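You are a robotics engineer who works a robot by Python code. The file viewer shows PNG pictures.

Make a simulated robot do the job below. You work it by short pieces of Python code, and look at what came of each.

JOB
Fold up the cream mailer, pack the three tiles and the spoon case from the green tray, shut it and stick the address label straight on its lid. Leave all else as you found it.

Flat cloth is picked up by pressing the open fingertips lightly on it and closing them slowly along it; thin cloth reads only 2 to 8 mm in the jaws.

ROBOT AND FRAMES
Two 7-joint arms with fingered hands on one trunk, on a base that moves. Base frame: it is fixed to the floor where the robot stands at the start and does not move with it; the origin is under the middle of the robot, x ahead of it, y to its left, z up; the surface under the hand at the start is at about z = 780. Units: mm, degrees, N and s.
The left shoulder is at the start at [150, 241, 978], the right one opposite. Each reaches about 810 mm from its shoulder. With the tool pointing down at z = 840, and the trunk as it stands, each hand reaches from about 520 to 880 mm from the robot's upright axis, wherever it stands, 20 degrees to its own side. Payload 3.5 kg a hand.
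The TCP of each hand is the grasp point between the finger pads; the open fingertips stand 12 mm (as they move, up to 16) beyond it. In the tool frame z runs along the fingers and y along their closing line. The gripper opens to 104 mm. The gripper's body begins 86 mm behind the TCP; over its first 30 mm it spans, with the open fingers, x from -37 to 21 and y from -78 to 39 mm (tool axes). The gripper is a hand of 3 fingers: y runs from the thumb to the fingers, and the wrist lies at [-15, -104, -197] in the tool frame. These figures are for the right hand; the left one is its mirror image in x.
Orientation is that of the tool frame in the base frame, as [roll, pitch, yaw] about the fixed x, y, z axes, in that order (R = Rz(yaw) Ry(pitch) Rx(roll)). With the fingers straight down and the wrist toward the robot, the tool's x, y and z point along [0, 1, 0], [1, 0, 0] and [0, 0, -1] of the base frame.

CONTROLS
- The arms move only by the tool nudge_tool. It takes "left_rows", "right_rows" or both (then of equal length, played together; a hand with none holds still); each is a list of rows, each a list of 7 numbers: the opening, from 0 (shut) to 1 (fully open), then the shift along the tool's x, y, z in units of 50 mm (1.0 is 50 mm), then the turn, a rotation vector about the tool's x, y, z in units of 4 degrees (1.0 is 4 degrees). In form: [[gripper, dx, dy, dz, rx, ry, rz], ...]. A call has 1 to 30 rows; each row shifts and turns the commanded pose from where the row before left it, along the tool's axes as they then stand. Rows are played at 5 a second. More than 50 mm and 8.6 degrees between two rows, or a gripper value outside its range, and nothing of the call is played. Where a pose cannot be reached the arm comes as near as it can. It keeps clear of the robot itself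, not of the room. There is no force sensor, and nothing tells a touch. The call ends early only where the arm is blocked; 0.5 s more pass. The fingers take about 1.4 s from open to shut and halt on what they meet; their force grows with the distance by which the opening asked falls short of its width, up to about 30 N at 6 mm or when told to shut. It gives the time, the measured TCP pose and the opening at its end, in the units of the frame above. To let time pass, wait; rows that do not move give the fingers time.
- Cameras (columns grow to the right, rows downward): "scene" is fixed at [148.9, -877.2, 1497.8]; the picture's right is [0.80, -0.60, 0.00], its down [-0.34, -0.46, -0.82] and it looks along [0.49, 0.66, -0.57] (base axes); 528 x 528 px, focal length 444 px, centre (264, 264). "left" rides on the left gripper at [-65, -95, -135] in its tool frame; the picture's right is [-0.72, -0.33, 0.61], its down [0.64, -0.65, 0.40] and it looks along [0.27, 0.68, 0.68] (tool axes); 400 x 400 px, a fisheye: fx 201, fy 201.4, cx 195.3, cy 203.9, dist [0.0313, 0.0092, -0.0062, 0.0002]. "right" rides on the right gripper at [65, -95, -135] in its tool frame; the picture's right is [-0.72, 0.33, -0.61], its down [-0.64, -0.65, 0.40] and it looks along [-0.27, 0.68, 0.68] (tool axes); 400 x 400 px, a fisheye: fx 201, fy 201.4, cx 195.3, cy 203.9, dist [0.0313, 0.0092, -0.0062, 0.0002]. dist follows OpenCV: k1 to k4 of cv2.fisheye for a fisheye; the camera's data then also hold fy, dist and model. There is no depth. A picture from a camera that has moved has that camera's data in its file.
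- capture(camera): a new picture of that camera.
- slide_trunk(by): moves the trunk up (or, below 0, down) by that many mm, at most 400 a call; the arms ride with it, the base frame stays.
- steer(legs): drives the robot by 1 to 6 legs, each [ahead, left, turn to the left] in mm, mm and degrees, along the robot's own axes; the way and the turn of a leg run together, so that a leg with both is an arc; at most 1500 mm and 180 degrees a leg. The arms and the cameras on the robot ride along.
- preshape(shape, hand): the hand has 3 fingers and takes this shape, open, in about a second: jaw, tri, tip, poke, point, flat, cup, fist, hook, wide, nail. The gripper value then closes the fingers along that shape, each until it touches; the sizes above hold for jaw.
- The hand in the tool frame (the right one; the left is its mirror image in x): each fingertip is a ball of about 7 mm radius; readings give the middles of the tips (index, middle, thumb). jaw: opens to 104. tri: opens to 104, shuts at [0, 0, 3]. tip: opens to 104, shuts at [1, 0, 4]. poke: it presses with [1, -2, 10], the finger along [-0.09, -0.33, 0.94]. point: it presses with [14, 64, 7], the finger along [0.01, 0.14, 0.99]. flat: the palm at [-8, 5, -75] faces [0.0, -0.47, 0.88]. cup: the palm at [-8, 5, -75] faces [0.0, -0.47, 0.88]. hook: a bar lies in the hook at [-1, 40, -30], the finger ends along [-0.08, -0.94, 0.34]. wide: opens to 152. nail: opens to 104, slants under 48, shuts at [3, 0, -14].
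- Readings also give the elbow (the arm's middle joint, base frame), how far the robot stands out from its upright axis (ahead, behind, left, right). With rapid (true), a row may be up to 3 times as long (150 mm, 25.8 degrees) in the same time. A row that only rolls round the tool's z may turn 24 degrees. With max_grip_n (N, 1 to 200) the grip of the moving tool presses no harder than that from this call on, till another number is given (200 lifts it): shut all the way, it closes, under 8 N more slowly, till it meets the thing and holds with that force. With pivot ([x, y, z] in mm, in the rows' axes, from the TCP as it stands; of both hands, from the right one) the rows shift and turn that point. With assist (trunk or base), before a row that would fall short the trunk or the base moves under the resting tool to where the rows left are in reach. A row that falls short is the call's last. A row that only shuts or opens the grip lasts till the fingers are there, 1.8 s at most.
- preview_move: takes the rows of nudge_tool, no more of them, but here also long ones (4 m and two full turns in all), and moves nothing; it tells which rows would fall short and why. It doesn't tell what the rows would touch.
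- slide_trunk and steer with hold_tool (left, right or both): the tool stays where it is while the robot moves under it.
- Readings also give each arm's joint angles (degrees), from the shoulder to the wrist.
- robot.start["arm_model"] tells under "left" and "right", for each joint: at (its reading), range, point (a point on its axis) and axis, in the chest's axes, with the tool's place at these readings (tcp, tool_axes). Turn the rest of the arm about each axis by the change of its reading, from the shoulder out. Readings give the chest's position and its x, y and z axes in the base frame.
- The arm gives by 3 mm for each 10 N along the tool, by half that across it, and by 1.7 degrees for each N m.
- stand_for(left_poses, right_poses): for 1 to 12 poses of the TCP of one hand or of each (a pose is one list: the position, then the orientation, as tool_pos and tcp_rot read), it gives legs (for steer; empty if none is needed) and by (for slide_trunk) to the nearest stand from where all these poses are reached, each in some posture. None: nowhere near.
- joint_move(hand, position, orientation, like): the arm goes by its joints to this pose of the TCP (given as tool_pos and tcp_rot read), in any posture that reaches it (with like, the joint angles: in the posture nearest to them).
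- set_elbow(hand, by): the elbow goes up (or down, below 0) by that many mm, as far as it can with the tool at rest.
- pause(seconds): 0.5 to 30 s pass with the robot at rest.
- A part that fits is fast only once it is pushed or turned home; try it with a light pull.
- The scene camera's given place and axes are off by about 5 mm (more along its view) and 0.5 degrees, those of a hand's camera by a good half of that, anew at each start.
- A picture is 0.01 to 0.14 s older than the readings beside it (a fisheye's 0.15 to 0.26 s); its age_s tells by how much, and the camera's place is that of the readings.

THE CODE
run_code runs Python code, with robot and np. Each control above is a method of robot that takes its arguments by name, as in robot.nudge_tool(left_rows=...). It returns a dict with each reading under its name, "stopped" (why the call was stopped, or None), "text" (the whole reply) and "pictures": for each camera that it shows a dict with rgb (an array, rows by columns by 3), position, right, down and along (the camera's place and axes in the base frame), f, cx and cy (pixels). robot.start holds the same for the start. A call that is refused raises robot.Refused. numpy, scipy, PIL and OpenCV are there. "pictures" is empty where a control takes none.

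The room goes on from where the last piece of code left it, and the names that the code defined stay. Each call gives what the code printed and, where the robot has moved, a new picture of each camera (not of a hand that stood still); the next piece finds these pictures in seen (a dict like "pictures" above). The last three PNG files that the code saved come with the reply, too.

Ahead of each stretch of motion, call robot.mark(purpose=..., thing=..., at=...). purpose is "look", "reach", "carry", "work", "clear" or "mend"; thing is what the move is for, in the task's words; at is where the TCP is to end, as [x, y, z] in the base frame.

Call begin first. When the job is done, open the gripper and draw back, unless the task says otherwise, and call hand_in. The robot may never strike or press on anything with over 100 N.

Request:
begin()

```text
The code runs in /workdir/runs/start0.
t: 0.0
left_tool_pos: [438.7, 191.1, 1006.0]
left_tcp_rot: [180.0, 0.0, 90.0]
left_width: 103.7
left_shape: jaw
left_fingertips: [[-6.3, 57.7, 3.1], [10.6, 58.8, 4.1], [0.4, -58.5, 1.2]]
left_joint angles: [130.6, 47.9, -53.4, 131.1, 96.2, -115.2, 80.6]
left_elbow: [352.0, 448.7, 1066.2]
right_tool_pos: [551.5, -195.7, 1033.4]
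right_tcp_rot: [-179.9, 0.0, 90.0]
right_width: 103.6
right_shape: jaw
right_fingertips: [[6.2, 59.0, 3.6], [-11.0, 59.5, 4.5], [0.5, -59.0, 1.5]]
right_joint angles: [123.4, 39.2, -52.2, 107.4, 76.5, -115.2, 58.6]
right_elbow: [388.9, -412.9, 1045.9]
trunk travel left (down, up): [-79.0, 675.0]
robot x, y, heading: [-1.8, 2.6, -0.0]
stands out: [627.0, 240.0, 522.0, 489.0]
chest position: [133.4, 0.0, 985.7]
chest axes: [[0.9305, 0.0, -0.3663], [0.0, 1.0, 0.0], [0.3663, 0.0, 0.9305]]
at 0 s; pictures: scene, right, left
```

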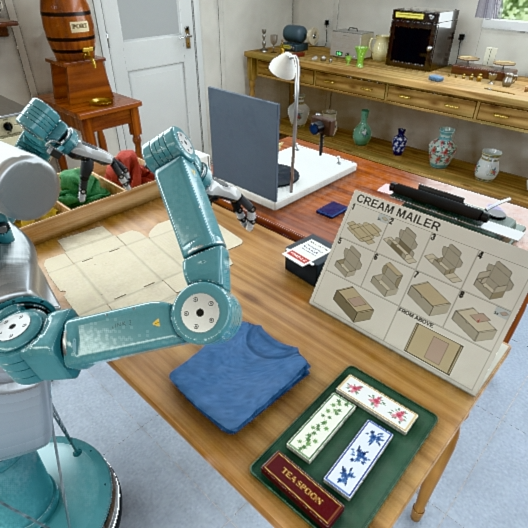

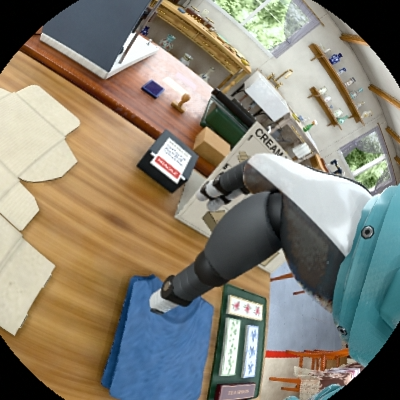

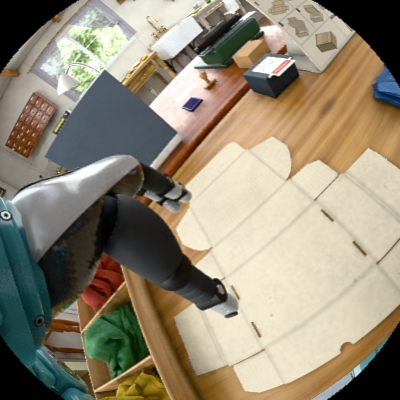

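```python
from PIL import Image
import cv2, os
print(robot.start.keys())
P=robot.start['pictures']
for k,v in P.items():
    print(k,{a:(b if a!='rgb' else b.shape) for a,b in v.items()})
print(robot.start['arm_model'])
def crop(img,box,s,name):
    im=Image.fromarray(img).crop(box)
    im=im.resize((int(im.width*s),int(im.height*s)),Image.LANCZOS)
    im.save(name)
crop(P['scene']['rgb'],(300,180,528,400),5,'a.png')
crop(P['scene']['rgb'],(20,180,260,340),5,'b.png')
crop(P['left']['rgb'],(140,110,400,400),4,'c.png')
```

```text
dict_keys(['stopped', 'text', 't', 'left_tool_pos', 'left_tcp_rot', 'left_width', 'left_shape', 'left_fingertips', 'left_joint angles', 'left_elbow', 'right_tool_pos', 'right_tcp_rot', 'right_width', 'right_shape', 'right_fingertips', 'right_joint angles', 'right_elbow', 'trunk travel left (down, up)', 'robot x, y, heading', 'stands out', 'chest position', 'chest axes', 'pictures', 'arm_model'])
scene {'position': array([ 148.9, -877.2, 1497.8]), 'right': array([ 0.8014, -0.5981,  0.    ]), 'down': array([-0.3415, -0.4576, -0.8209]), 'along': array([ 0.491 ,  0.6579, -0.571 ]), 'f': 444.1, 'cx': 264.0, 'cy': 264.0, 'age_s': 0.07, 'rgb': (528, 528, 3)}
right {'position': array([ 455.3, -130.9, 1166.9]), 'right': array([ 0.3268, -0.7178,  0.6148]), 'down': array([-0.6519, -0.6421, -0.4032]), 'along': array([ 0.6842, -0.2691, -0.6778]), 'f': 201.0, 'cx': 195.3, 'cy': 203.9, 'fy': 201.4, 'dist': array([ 0.0313,  0.0092, -0.0062,  0.0002]), 'model': 'fisheye', 'age_s': 0.166, 'rgb': (400, 400, 3)}
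left {'position': array([ 342.3,  126.5, 1141.6]), 'right': array([-0.3268, -0.7181, -0.6146]), 'down': array([-0.6527,  0.6417, -0.4027]), 'along': array([ 0.6836,  0.2695, -0.6783]), 'f': 201.0, 'cx': 195.3, 'cy': 203.9, 'fy': 201.4, 'dist': array([ 0.0313,  0.0092, -0.0062,  0.0002]), 'model': 'fisheye', 'age_s': 0.159, 'rgb': (400, 400, 3)}
{'left': {'at': [130.59, 47.94, -53.38, 131.05, 96.17, -115.17, 80.64], 'range': [[-66.0, 170.0], [-23.0, 147.0], [-147.0, 147.0], [2.0, 144.0], [-164.0, 164.0], [-115.0, 115.0], [-172.0, 172.0]], 'point': [[20.0, 173.5, 0.0], [20.0, 240.5, 0.0], [66.0, 307.7, 39.4], [175.3, 449.0, 155.6], [162.1, 375.4, 211.9], [108.1, 206.3, 277.7], [154.9, 206.3, 249.0]], 'axis': [[0.0, -1.0, 0.0], [-0.6506, 0.0, 0.7594], [-0.5088, -0.7424, -0.4359], [0.8585, -0.3996, -0.3215], [0.2855, 0.8931, -0.3477], [-0.5158, -0.1625, -0.8411], [-0.8524, -0.0001, 0.5228]], 'slides': [False, False, False, False, False, False, False], 'tcp': [277.5, 191.2, 132.4], 'tool_axes': [[-0.0001, 1.0, 0.0001], [0.9306, 0.0, 0.3662], [0.3662, 0.0002, -0.9306]]}, 'right': {'at': [123.36, 39.24, -52.21, 107.36, 76.48, -115.16, 58.6], 'range': [[-66.0, 170.0], [-23.0, 147.0], [-147.0, 147.0], [2.0, 144.0], [-164.0, 164.0], [-115.0, 115.0], [-172.0, 172.0]], 'point': [[20.0, -173.5, 0.0], [20.0, -240.5, 0.0], [78.5, -297.8, 38.5], [217.4, -413.7, 151.1], [225.5, -356.9, 225.1], [203.5, -210.6, 343.1], [250.4, -210.6, 314.4]], 'axis': [[0.0, -1.0, 0.0], [0.5499, 0.0, -0.8352], [0.6469, -0.6325, 0.4259], [-0.7583, -0.4746, 0.4468], [-0.1162, 0.7729, 0.6238], [0.4464, -0.5204, 0.728], [0.8524, 0.0, -0.5228]], 'slides': [False, False, False, False, False, False, False], 'tcp': [372.9, -195.6, 197.8], 'tool_axes': [[-0.0004, 1.0, -0.0007], [0.9306, 0.0006, 0.3661], [0.3661, -0.0005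, -0.9306]]}}
at 0 s; pictures: a.png, b.png, c.png
```

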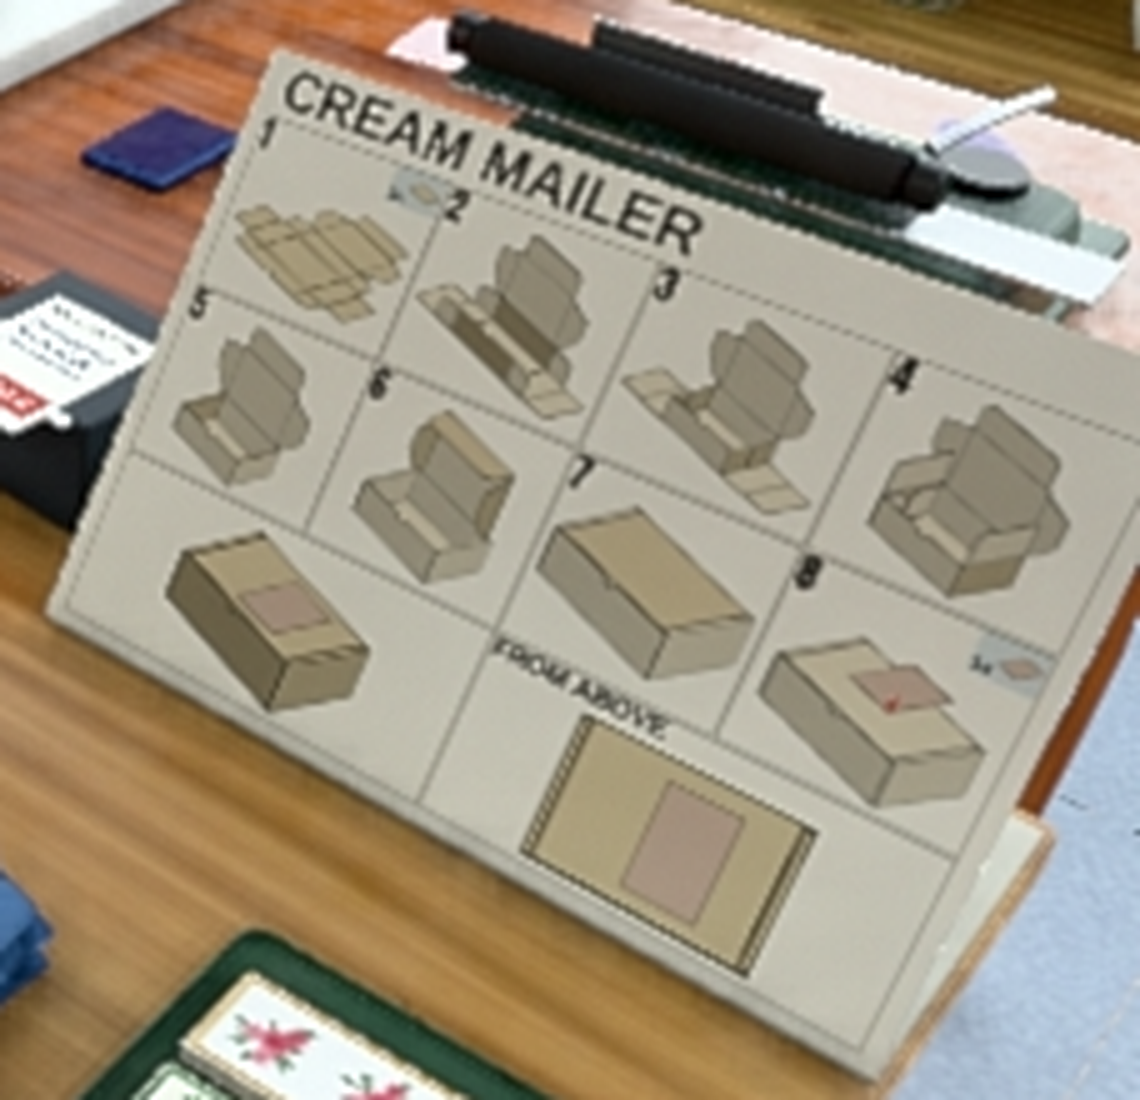

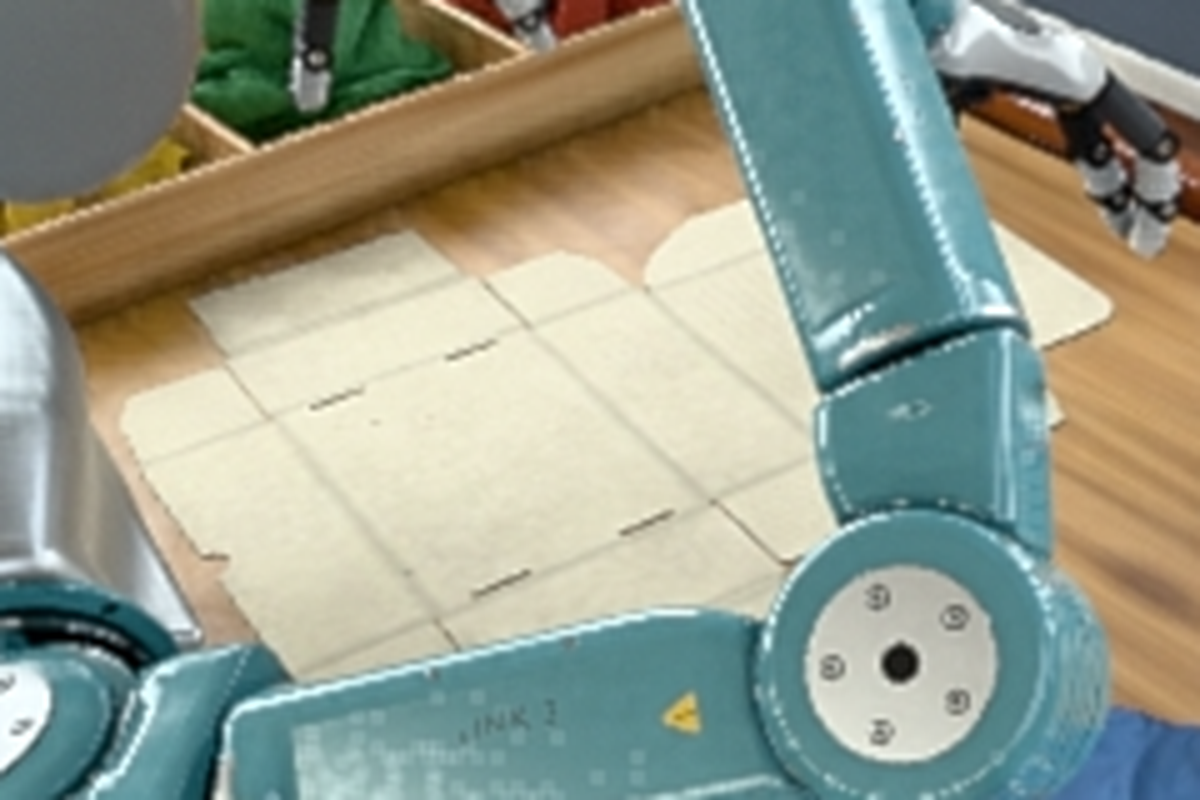

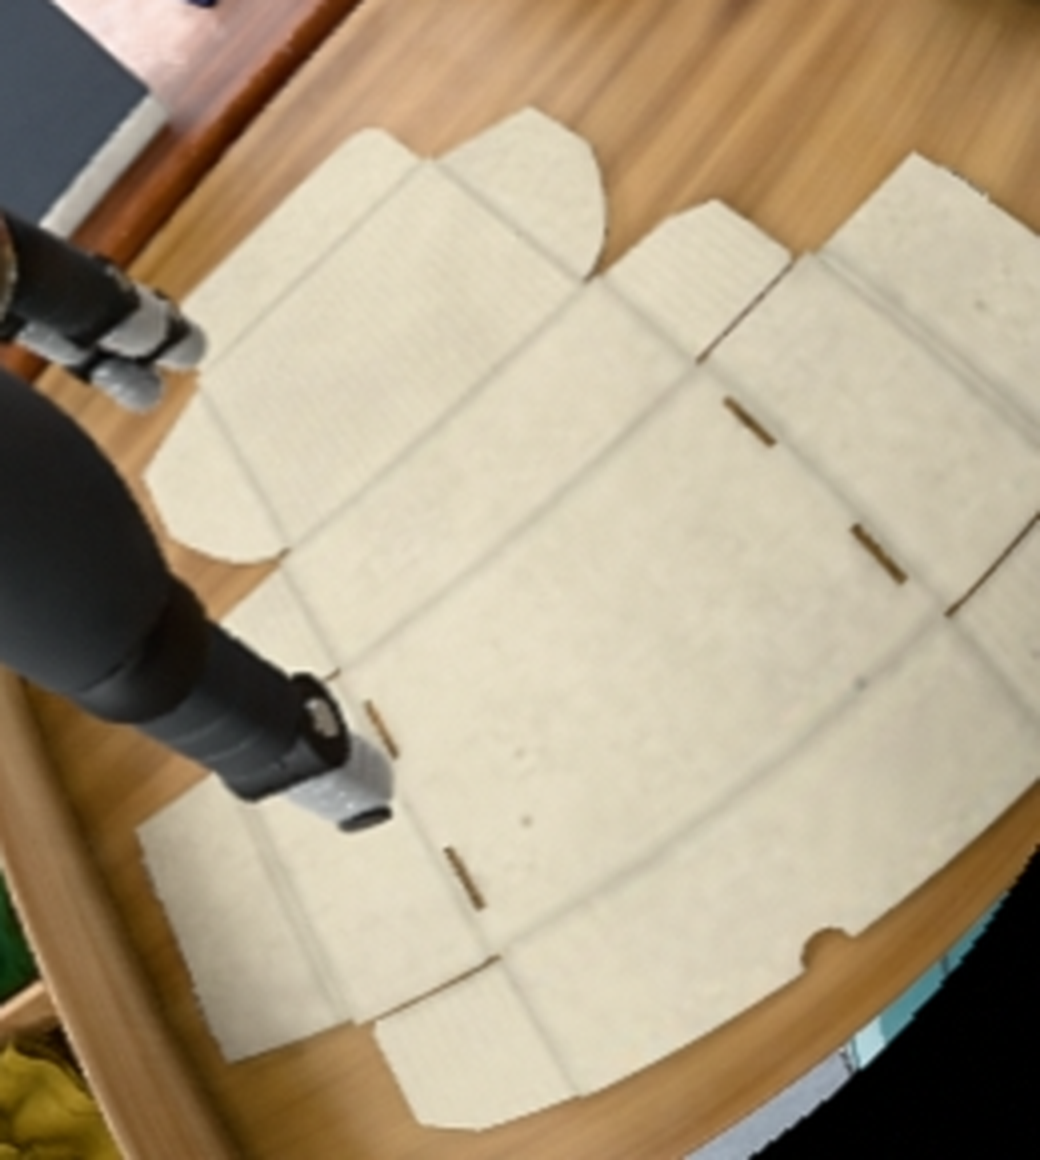

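```python
from PIL import ImageDraw
from scipy.spatial.transform import Rotation as Rot
def proj(c,X):
    X=np.asarray(X,float); d=X-c['position']
    x=d@c['right']; y=d@c['down']; z=d@c['along']
    if c.get('model')=='fisheye':
        r=np.hypot(x,y); th=np.arctan2(r,z); k=c['dist']
        td=th*(1+k[0]*th**2+k[1]*th**4+k[2]*th**6+k[3]*th**8)
        s=td/np.maximum(r,1e-9)
        u=c['f']*x*s+c['cx']; v=c['fy']*y*s+c['cy']
        bad=th>1.45
    else:
        u=c['f']*x/z+c['cx']; v=c['f']*y/z+c['cy']; bad=z<=0
    u=np.where(bad,-1000,u); v=np.where(bad,-1000,v)
    return np.stack([u,v],-1)
def ray(c,uv):
    u,v=uv
    if c.get('model')=='fisheye':
        a=(u-c['cx'])/c['f']; b=(v-c['cy'])/c['fy']; td=np.hypot(a,b); th=td; k=c['dist']
        for i in range(20):
            th=td/(1+k[0]*th**2+k[1]*th**4+k[2]*th**6+k[3]*th**8)
        d=np.array([a/td*np.sin(th),b/td*np.sin(th),np.cos(th)])
    else:
        d=np.array([(u-c['cx'])/c['f'],(v-c['cy'])/c['f'],1.])
    w=d[0]*c['right']+d[1]*c['down']+d[2]*c['along']
    return w/np.linalg.norm(w)
def onz(c,uv,z=780):
    w=ray(c,uv); return c['position']+w*(z-c['position'][2])/w[2]
def tri(obs):
    A=np.zeros((3,3)); b=np.zeros(3)
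    for c,uv in obs:
        w=ray(c,uv); M=np.eye(3)-np.outer(w,w); A+=M; b+=M@c['position']
    X=np.linalg.solve(A,b)
    return X,[round(float(np.linalg.norm(np.cross(X-c['position'],ray(c,uv)))),1) for c,uv in obs]
def ortho(c,xr,yr,z=780,s=2,name=None,grid=50):
    # image up = +x, left=+y
    xs=np.arange(xr[1],xr[0],-1/s); ys=np.arange(yr[1],yr[0],-1/s)
    X,Y=np.meshgrid(xs,ys,indexing='ij')
    uv=proj(c,np.stack([X,Y,np.full_like(X,z)],-1)).astype(np.float32)
    out=cv2.remap(c['rgb'],uv[...,0],uv[...,1],cv2.INTER_CUBIC)
    im=Image.fromarray(out); d=ImageDraw.Draw(im,'RGBA')
    if grid:
        for x in range(int(np.ceil(xr[0]/grid)*grid),int(xr[1]),grid):
            r=(xr[1]-x)*s; d.line([(0,r),(im.width,r)],fill=(0,0,255,60)); d.text((2,r),str(x),fill=(0,0,255,255))
        for y in range(int(np.ceil(yr[0]/grid)*grid),int(yr[1]),grid):
            q=(yr[1]-y)*s; d.line([(q,0),(q,im.height)],fill=(0,0,255,60)); d.text((q+2,2),str(y),fill=(0,0,255,255))
    if name: im.save(name)
    return im
ortho(P['left'],(220,820),(-150,480),780,2,'a.png')
ortho(P['scene'],(200,900),(-750,480),780,1.2,'b.png')
ortho(P['right'],(200,900),(-750,480),780,1.2,'c.png')
```

```text
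at 0 s; pictures: a.png, b.png, c.png
```

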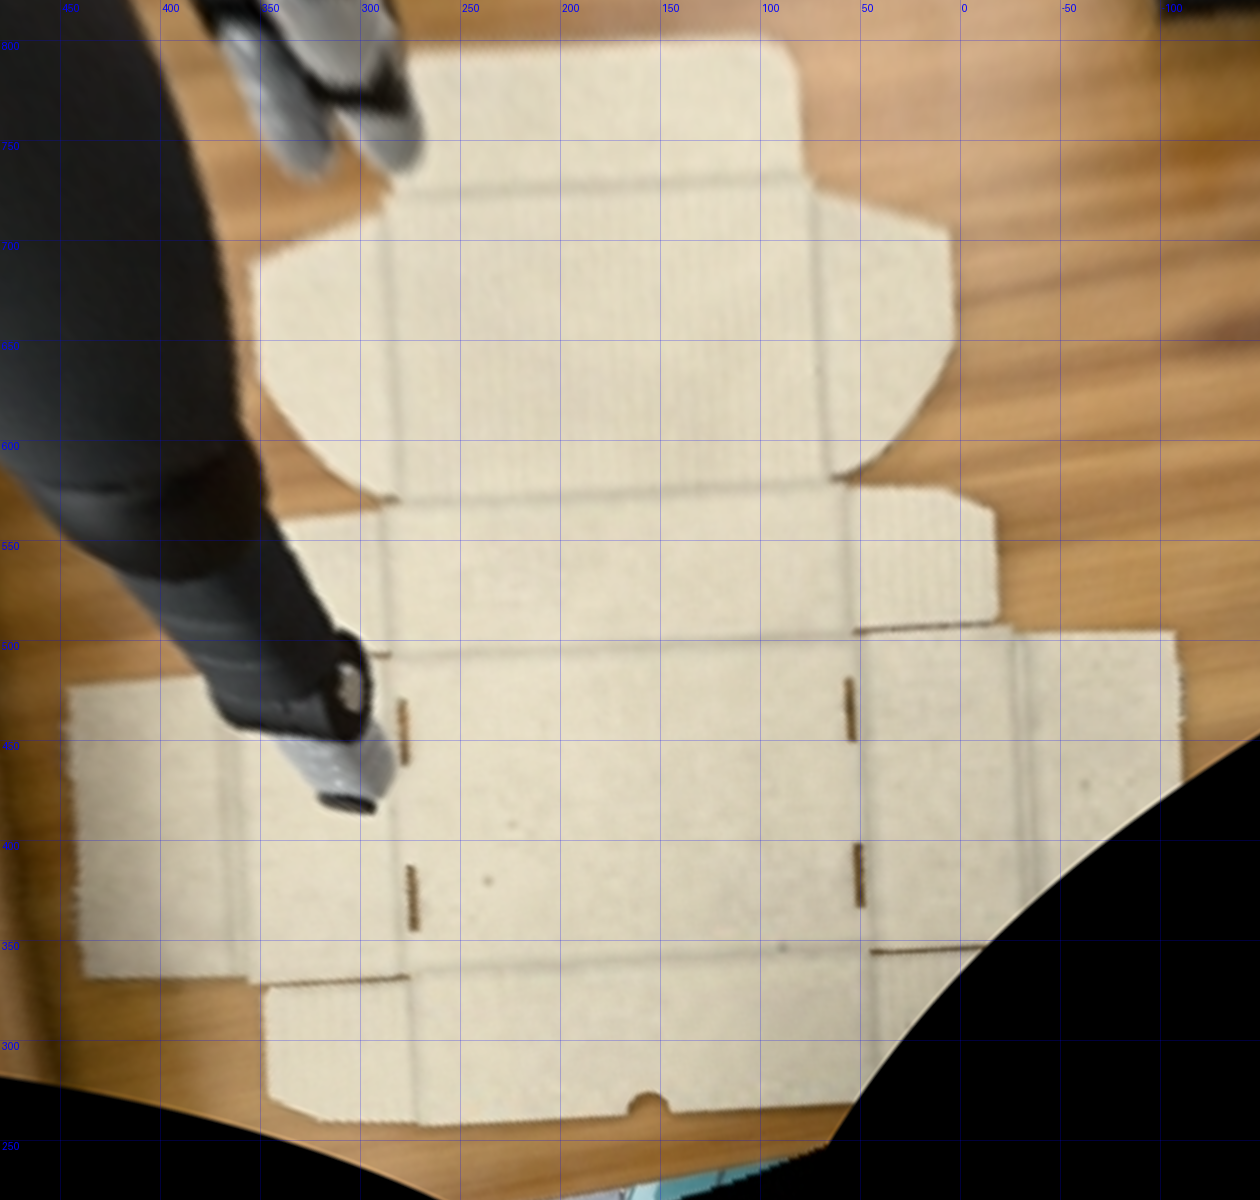

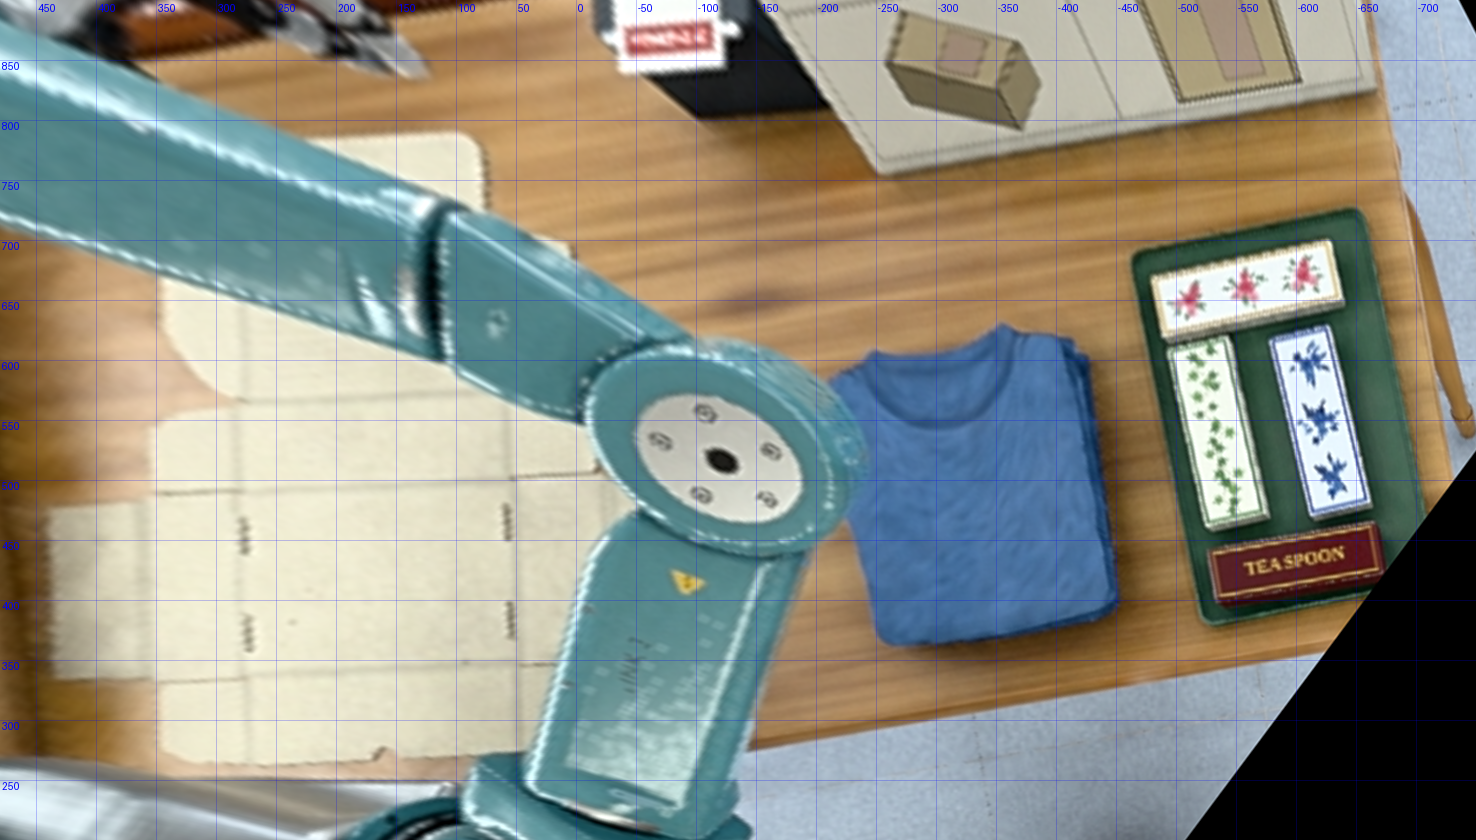

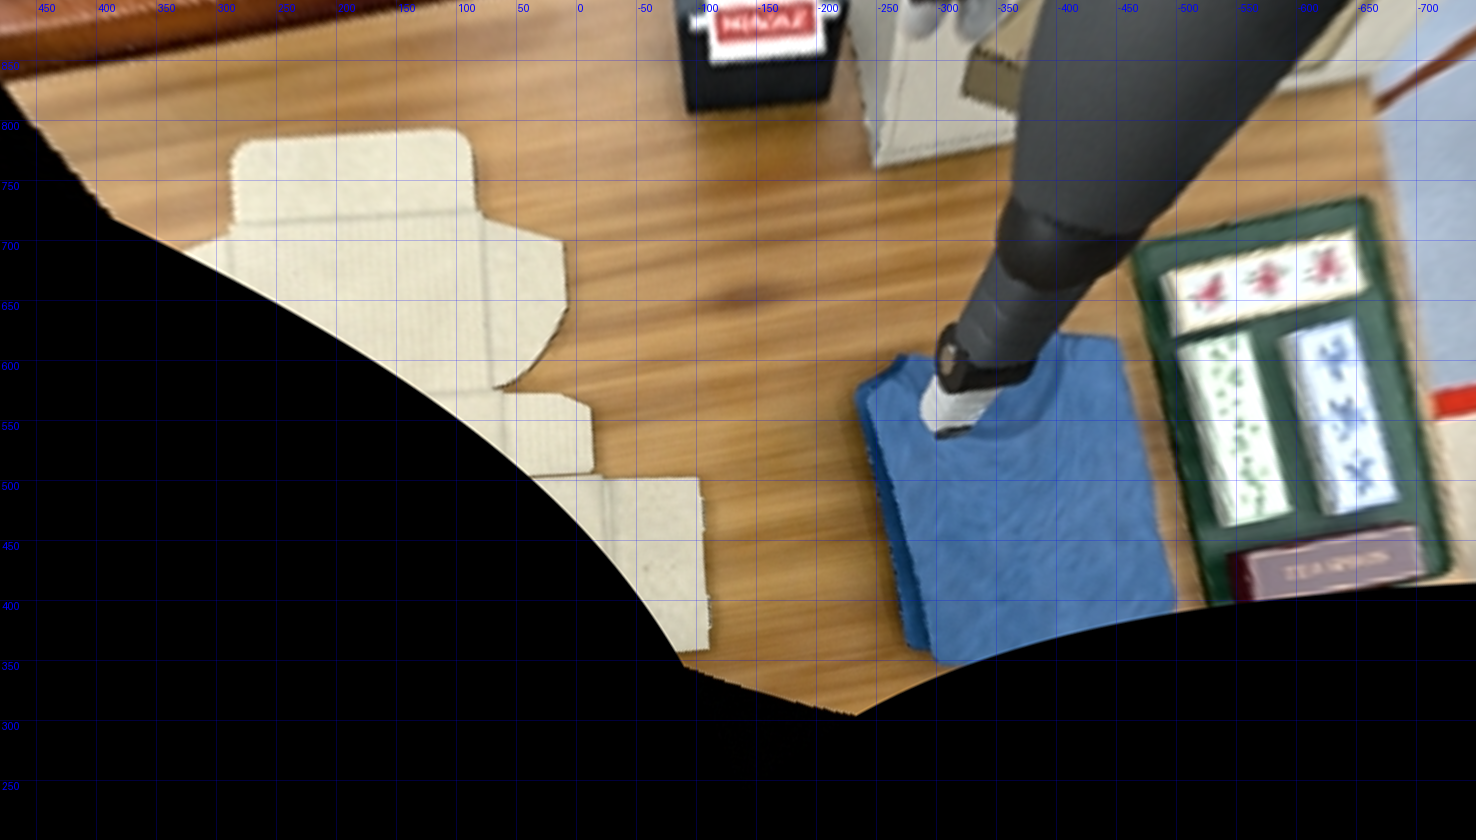

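```python
img=P['scene']['rgb']
src=np.float32([[300+275/5,180+50/5],[540,254.5],[300+872/5,180+1080/5],[300+47/5,180+610/5]])-0.5
W,H=1500,1150
M=cv2.getPerspectiveTransform(src,np.float32([[0,0],[W,0],[W,H],[0,H]]))
out=cv2.warpPerspective(img,M,(W,H),flags=cv2.INTER_LANCZOS4)
Image.fromarray(out).save('a.png')
a=Image.fromarray(img).crop((275,225,345,295)).resize((700,700),Image.LANCZOS)
b=Image.fromarray(P['right']['rgb']).crop((130,125,200,195)).resize((700,700),Image.LANCZOS)
c=Image.fromarray(P['left']['rgb']).crop((235,40,305,110)).resize((700,700),Image.LANCZOS)
im=Image.new('RGB',(2100,700)); im.paste(a,(0,0)); im.paste(b,(700,0)); im.paste(c,(1400,0)); im.save('b.png')
crop(P['right']['rgb'],(0,70,130,340),5,'c.png')
```

```text
at 0 s; pictures: a.png, c.png
```

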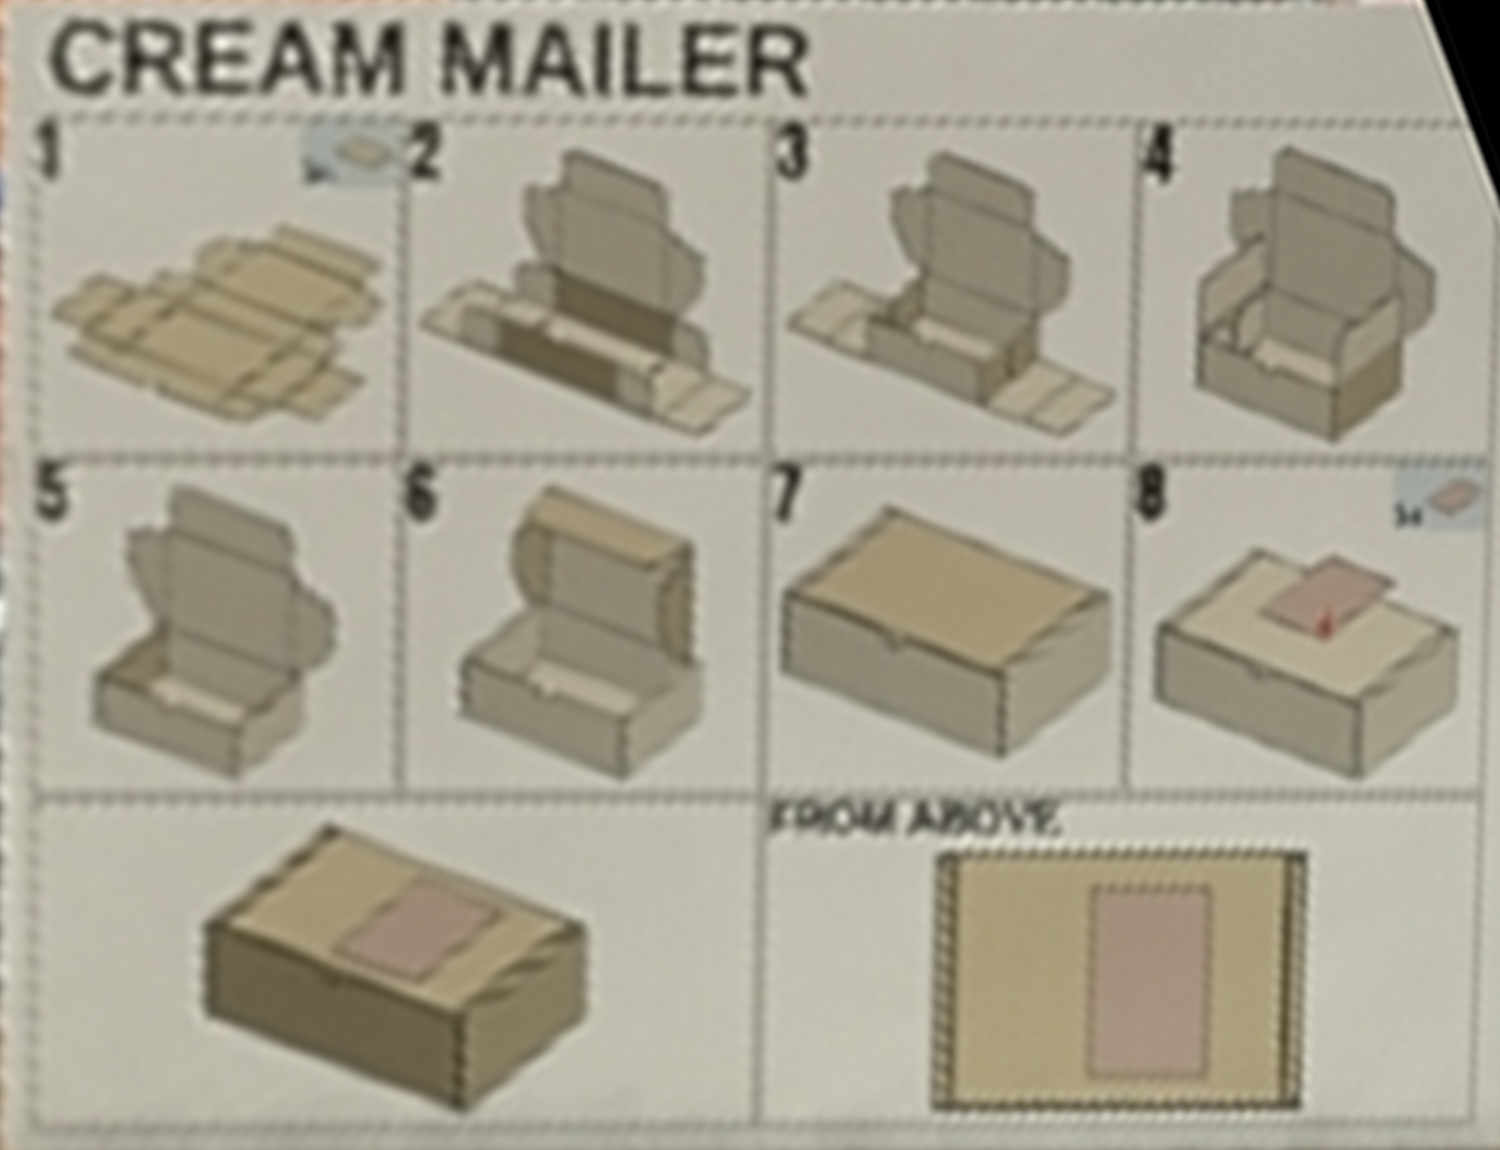

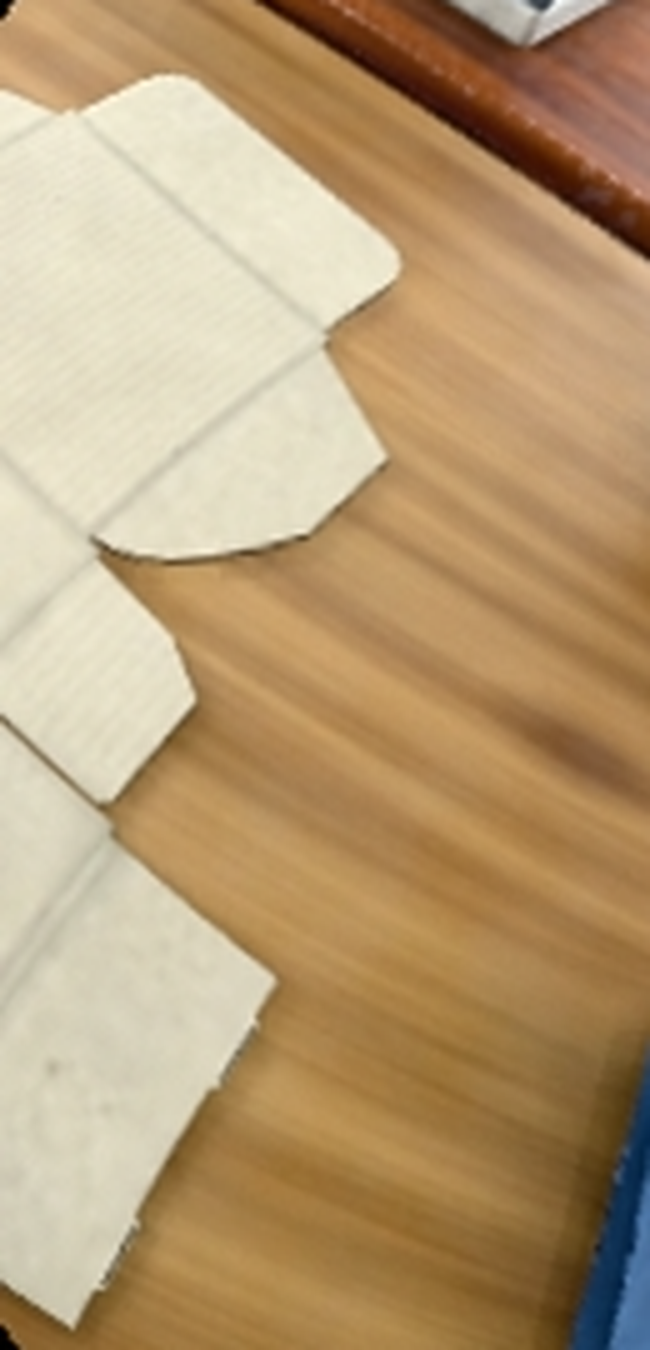

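View /workdir/runs/start0/b.png

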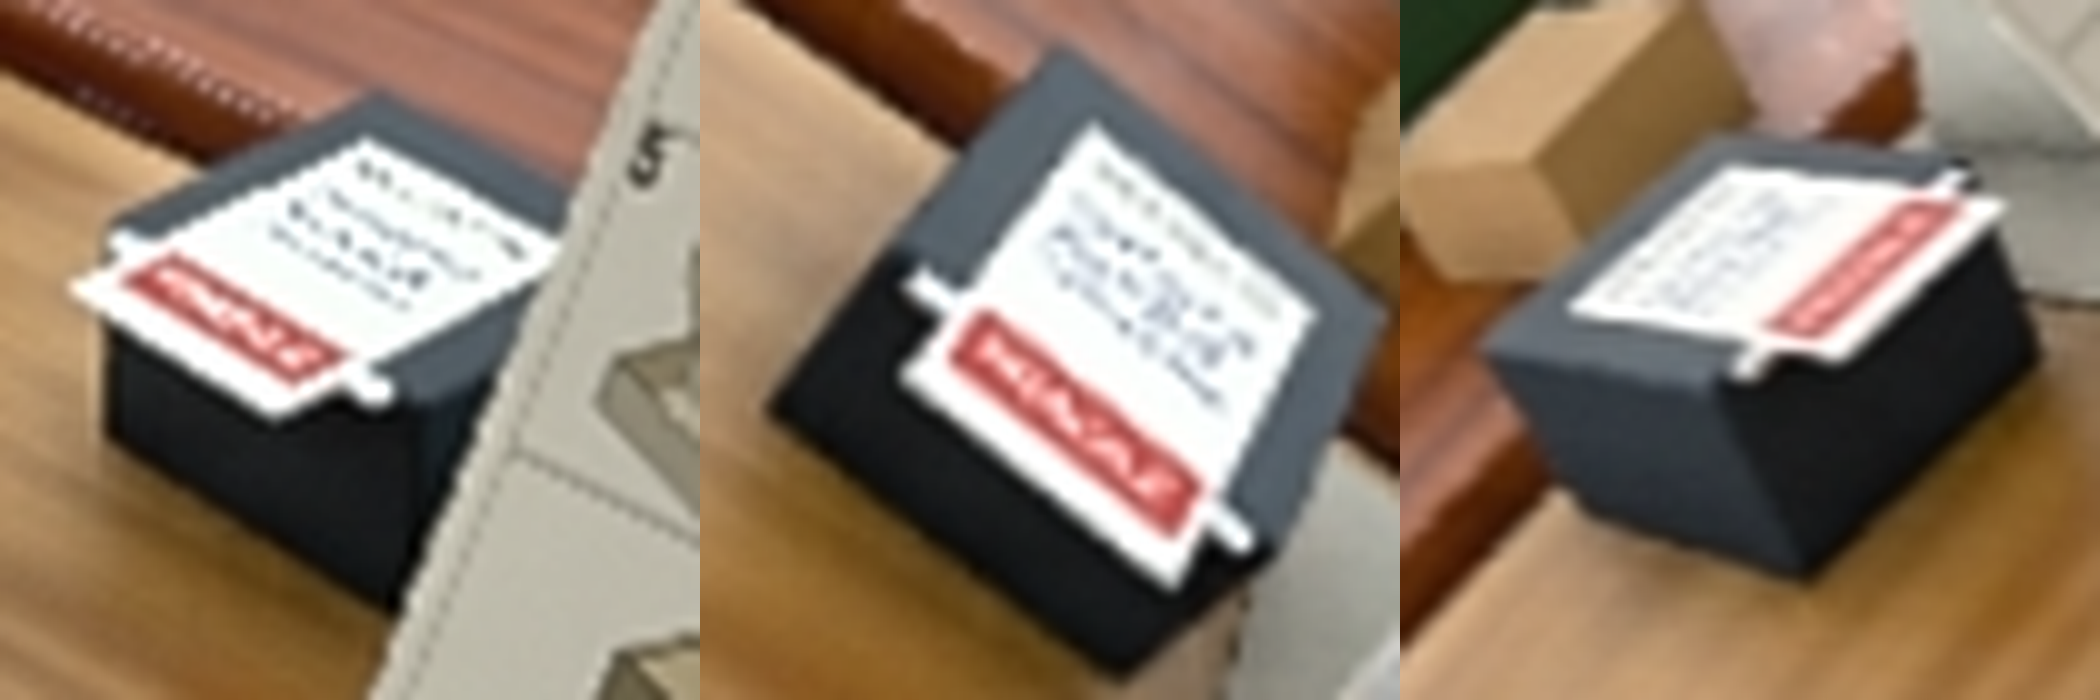

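```python
from scipy.optimize import least_squares
AM=robot.start['arm_model']
def rodr(a,t):
    K=np.array([[0,-a[2],a[1]],[a[2],0,-a[0]],[-a[1],a[0],0]]); return np.eye(3)+np.sin(t)*K+(1-np.cos(t))*K@K
ARM={}
for h in ('left','right'):
    m=AM[h]; ax=np.array(m['axis']); ax/=np.linalg.norm(ax,axis=1)[:,None]
    R0=np.array(m['tool_axes']).T; U,_,Vt=np.linalg.svd(R0); R0=U@Vt
    ARM[h]=dict(at=np.array(m['at']),rng=np.array(m['range']),pt=np.array(m['point']),ax=ax,tcp=np.array(m['tcp']),R=R0)
def fkc(h,q,full=False):
    m=ARM[h]; R=np.eye(3); t=np.zeros(3); pts=[]; axs=[]
    for i in range(7):
        pts.append(R@m['pt'][i]+t); axs.append(R@m['ax'][i])
        Ri=rodr(m['ax'][i],np.radians(q[i]-m['at'][i])); ti=m['pt'][i]-Ri@m['pt'][i]
        t=R@ti+t; R=R@Ri
    if full: return R@m['tcp']+t,R@m['R'],np.array(pts),np.array(axs)
    return R@m['tcp']+t,R@m['R']
S=dict(robot.start)
def chest(st=None):
    st=st or S; return np.array(st['chest position']),np.array(st['chest axes']).T
for h in ('left','right'):
    p,R,pts,axs=fkc(h,np.zeros(7),True); print(h,p.round(0),'\n',R.round(2),'\n',pts.round(0),'\n',axs.round(2))
# triangulate
def o2px(c,xy,z=780): return proj(c,np.array([xy[0],xy[1],z]))
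pairs={'innerR far':[(504.5,-108),(502.5,-103)],'dust far':[(705,5),(699,10)],'lidback':[(580,64),(576.7,69)],'ear':[(565,-17.5),(561,-12.5)]}
for k,(a,b) in pairs.items():
    print(k,tri([(P['left'],o2px(P['left'],a)),(P['right'],o2px(P['right'],b))]))
lab={'nl':[(70,290),(900,378),(1840,362)],'nr':[(275,418),(1178,590),(2008,205)],'fl':[(368,140),(1093,125),(1568,308)],'fr':[(562,240),(1315,315),(1725,167)],'boxnl_bot':[(105,435),(765,410),(1808,583)],'boxfl_top':[(378,88),(1060,42),(1480,350)]}
for k,(a,b,c) in lab.items():
    print(k,tri([(P['scene'],(275+a[0]/10-.5,225+a[1]/10-.5)),(P['right'],(130+(b[0]-700)/10-.5,125+b[1]/10-.5)),(P['left'],(235+(c[0]-1400)/10-.5,40+c[1]/10-.5))]))
crop(P['scene']['rgb'],(0,80,280,300),5,'a.png')
crop(P['scene']['rgb'],(240,355,450,528),6,'b.png')
```

```text
left [ -15.  225. -800.] 
 [[ 0.   0.8 -0.6]
 [ 1.  -0.  -0. ]
 [-0.  -0.6 -0.8]] 
 [[  20.  174.    0.]
 [  20.  240.    0.]
 [  20.  241.  -90.]
 [  49.  241. -302.]
 [  20.  241. -391.]
 [  20.  241. -580.]
 [  20.  241. -635.]] 
 [[ 0. -1.  0.]
 [ 1.  0. -0.]
 [ 0.  0.  1.]
 [-0. -1.  0.]
 [ 0.  0.  1.]
 [-0. -1.  0.]
 [-0.  0.  1.]]
right [ -15. -225. -800.] 
 [[ 0.   0.8 -0.6]
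 [ 1.   0.   0. ]
 [ 0.  -0.6 -0.8]] 
 [[  20. -174.    0.]
 [  20. -240.    0.]
 [  20. -241.  -90.]
 [  49. -241. -302.]
 [  20. -241. -391.]
 [  20. -240. -580.]
 [  20. -241. -635.]] 
 [[ 0. -1.  0.]
 [-1.  0. -0.]
 [ 0.  0. -1.]
 [-0. -1.  0.]
 [-0. -0. -1.]
 [-0. -1. -0.]
 [-0.  0. -1.]]
innerR far (array([ 501.53629169, -103.54847408,  786.85801061]), [0.1, 0.1])
dust far (array([694.93012432,   7.60385286, 788.49052498]), [1.2, 1.2])
lidback (array([574.55294758,  65.19733967, 787.75116648]), [0.3, 0.3])
ear (array([559.44723811, -14.5761121 , 787.88172852]), [0.7, 0.7])
nl (array([ 771.95977423, -119.11990293,  854.31742979]), [3.7, 3.4, 3.5])
nr (array([ 779.35636843, -195.60950102,  853.91527047]), [4.6, 2.5, 3.2])
fl (array([ 886.11748654, -109.08520578,  855.622552  ]), [5.2, 3.8, 4.2])
fr (array([ 889.54815757, -183.49250858,  857.87157813]), [3.7, 1.6, 3.4])
boxnl_bot (array([805.09202116, -96.39536649, 781.07408843]), [4.2, 3.8, 4.0])
boxfl_top (array([909.91460384, -86.2426105 , 852.09165279]), [4.5, 3.8, 4.0])
at 0 s; pictures: a.png, b.png
```

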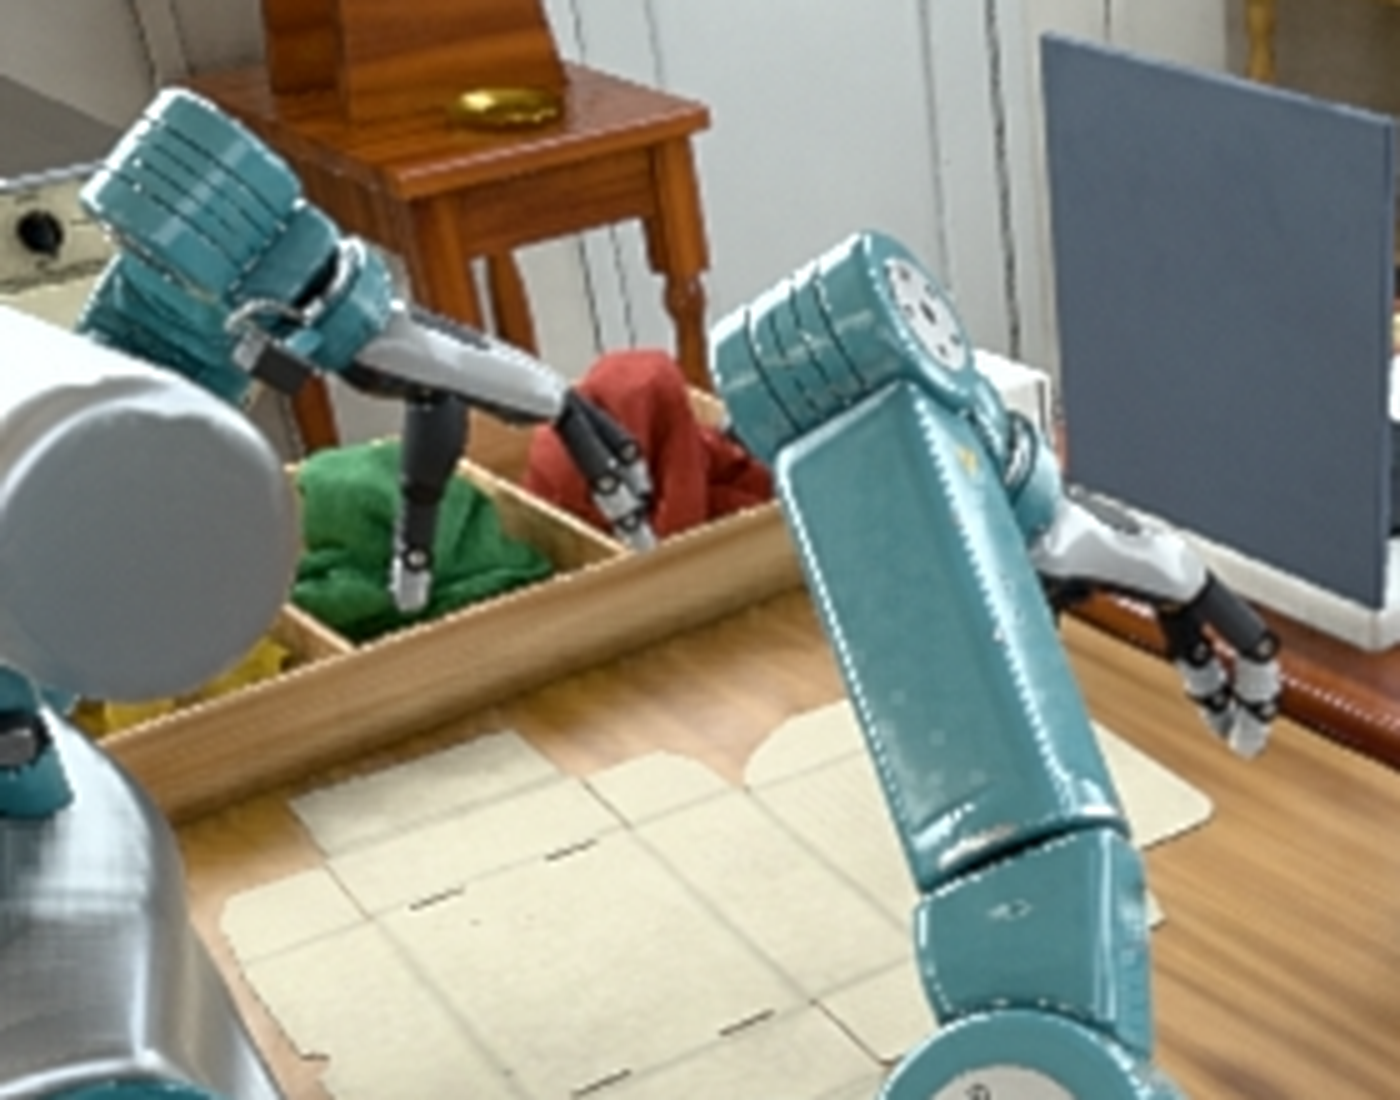

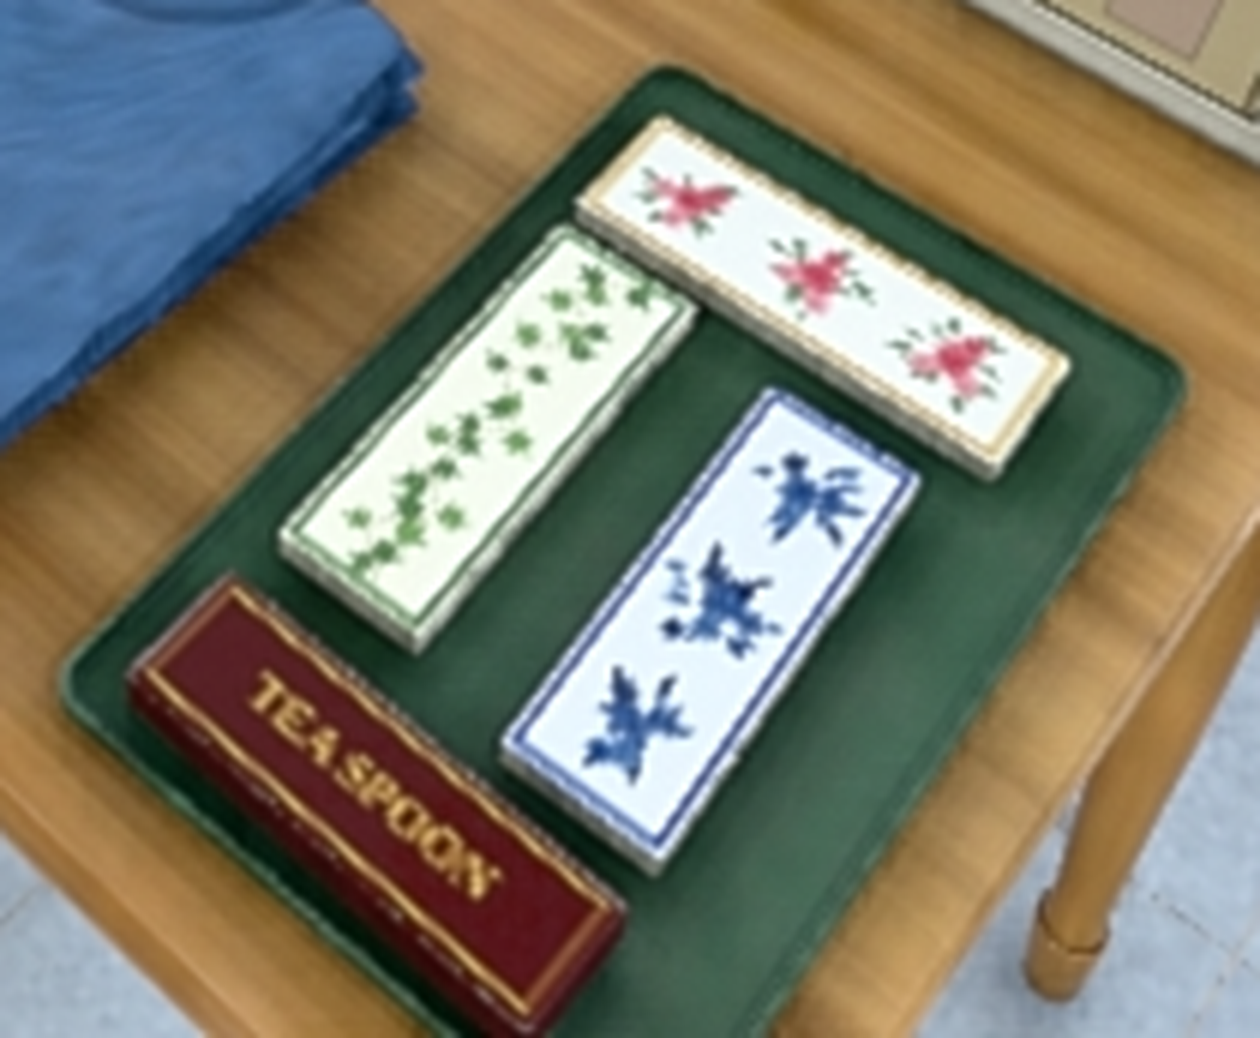

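```python
HIST=[]
def upd(r,tag=''):
    global S
    S.update({k:v for k,v in r.items() if k!='pictures'})
    return r
def pose(h,st=None):
    st=st or S
    return np.array(st[h+'_tool_pos'],float),Rot.from_euler('xyz',st[h+'_tcp_rot'],degrees=True).as_matrix()
SHOTS=[dict(tag='start',S={k:v for k,v in robot.start.items() if k!='pictures'},P=P)]
def keep(tag):
    SHOTS.append(dict(tag=tag,S=dict(S),P=dict(seen))); return len(SHOTS)-1
print(robot.stand_for(left_poses=[[420,240,790,180,0,90]],right_poses=[[270,100,790,180,0,90],[600,60,800,180,0,90]]))
robot.mark(purpose='reach',thing='cream mailer',at=[440,190,1200])
r=upd(robot.slide_trunk(by=240)); print(r['text'])
```

```text
{'stopped': None, 'text': 'legs: [[-75.0, -75.0, 0.0], [0.0, 0.0, 15.0]]\nby: 0.0', 'legs': [[-75.0, -75.0, 0.0], [0.0, 0.0, 15.0]], 'by': 0.0, 'pictures': {}}
t: 3.6
left_tool_pos: [438.6, 190.7, 1246.8]
left_tcp_rot: [-179.9, 0.0, 90.0]
left_width: 103.7
left_shape: jaw
left_fingertips: [[-6.3, 57.7, 3.1], [10.6, 58.8, 4.1], [0.4, -58.5, 1.2]]
left_joint angles: [103.9, 41.9, -51.3, 116.9, 77.5, -115.0, 64.9]
left_elbow: [296.6, 423.0, 1273.8]
right_tool_pos: [551.9, -196.0, 1271.6]
right_tcp_rot: [179.9, 0.2, 90.0]
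right_width: 103.6
right_shape: jaw
right_fingertips: [[6.2, 59.0, 3.6], [-11.0, 59.5, 4.5], [0.5, -59.0, 1.5]]
right_joint angles: [100.7, 28.0, -45.2, 87.5, 57.3, -113.1, 40.9]
right_elbow: [333.1, -364.5, 1265.3]
trunk travel left (down, up): [-319.0, 435.0]
robot x, y, heading: [-1.7, 2.6, -0.0]
stands out: [628.0, 240.0, 499.0, 442.0]
chest position: [40.7, 0.6, 1226.9]
chest axes: [[0.9938, 0.0, -0.1114], [0.0, 1.0, 0.0001], [0.1114, -0.0001, 0.9938]]
at 4 s; pictures: scene, right, left
```

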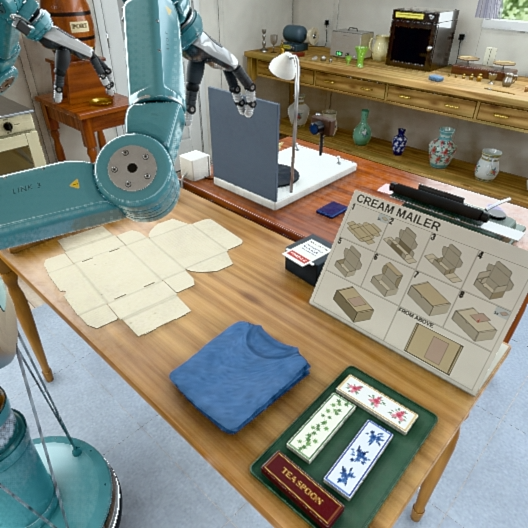

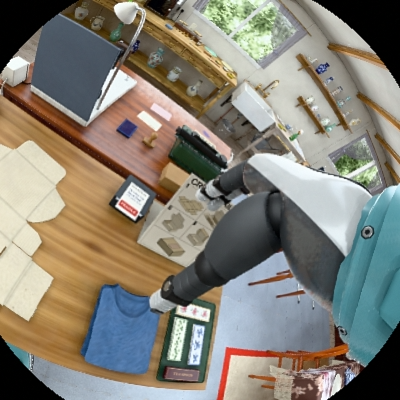

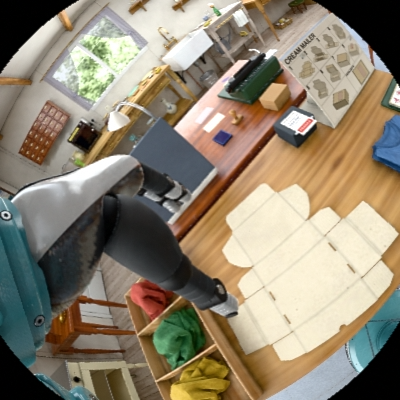

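```python
keep('trunk up')
ortho(seen['scene'],(180,820),(-180,520),782,2,'a.png')
ortho(seen['left'],(180,820),(-180,520),782,2,'b.png')
for h in ('left','right'):
    cp,cR=chest(); p,R=fkc(h,S[h+'_joint angles']); print(cp+cR@p-S[h+'_tool_pos'])
```

```text
[ 1.05618744  1.19741221 -0.39104026]
[0.25652089 1.16575753 0.98593246]
at 4 s; pictures: a.png, b.png
```

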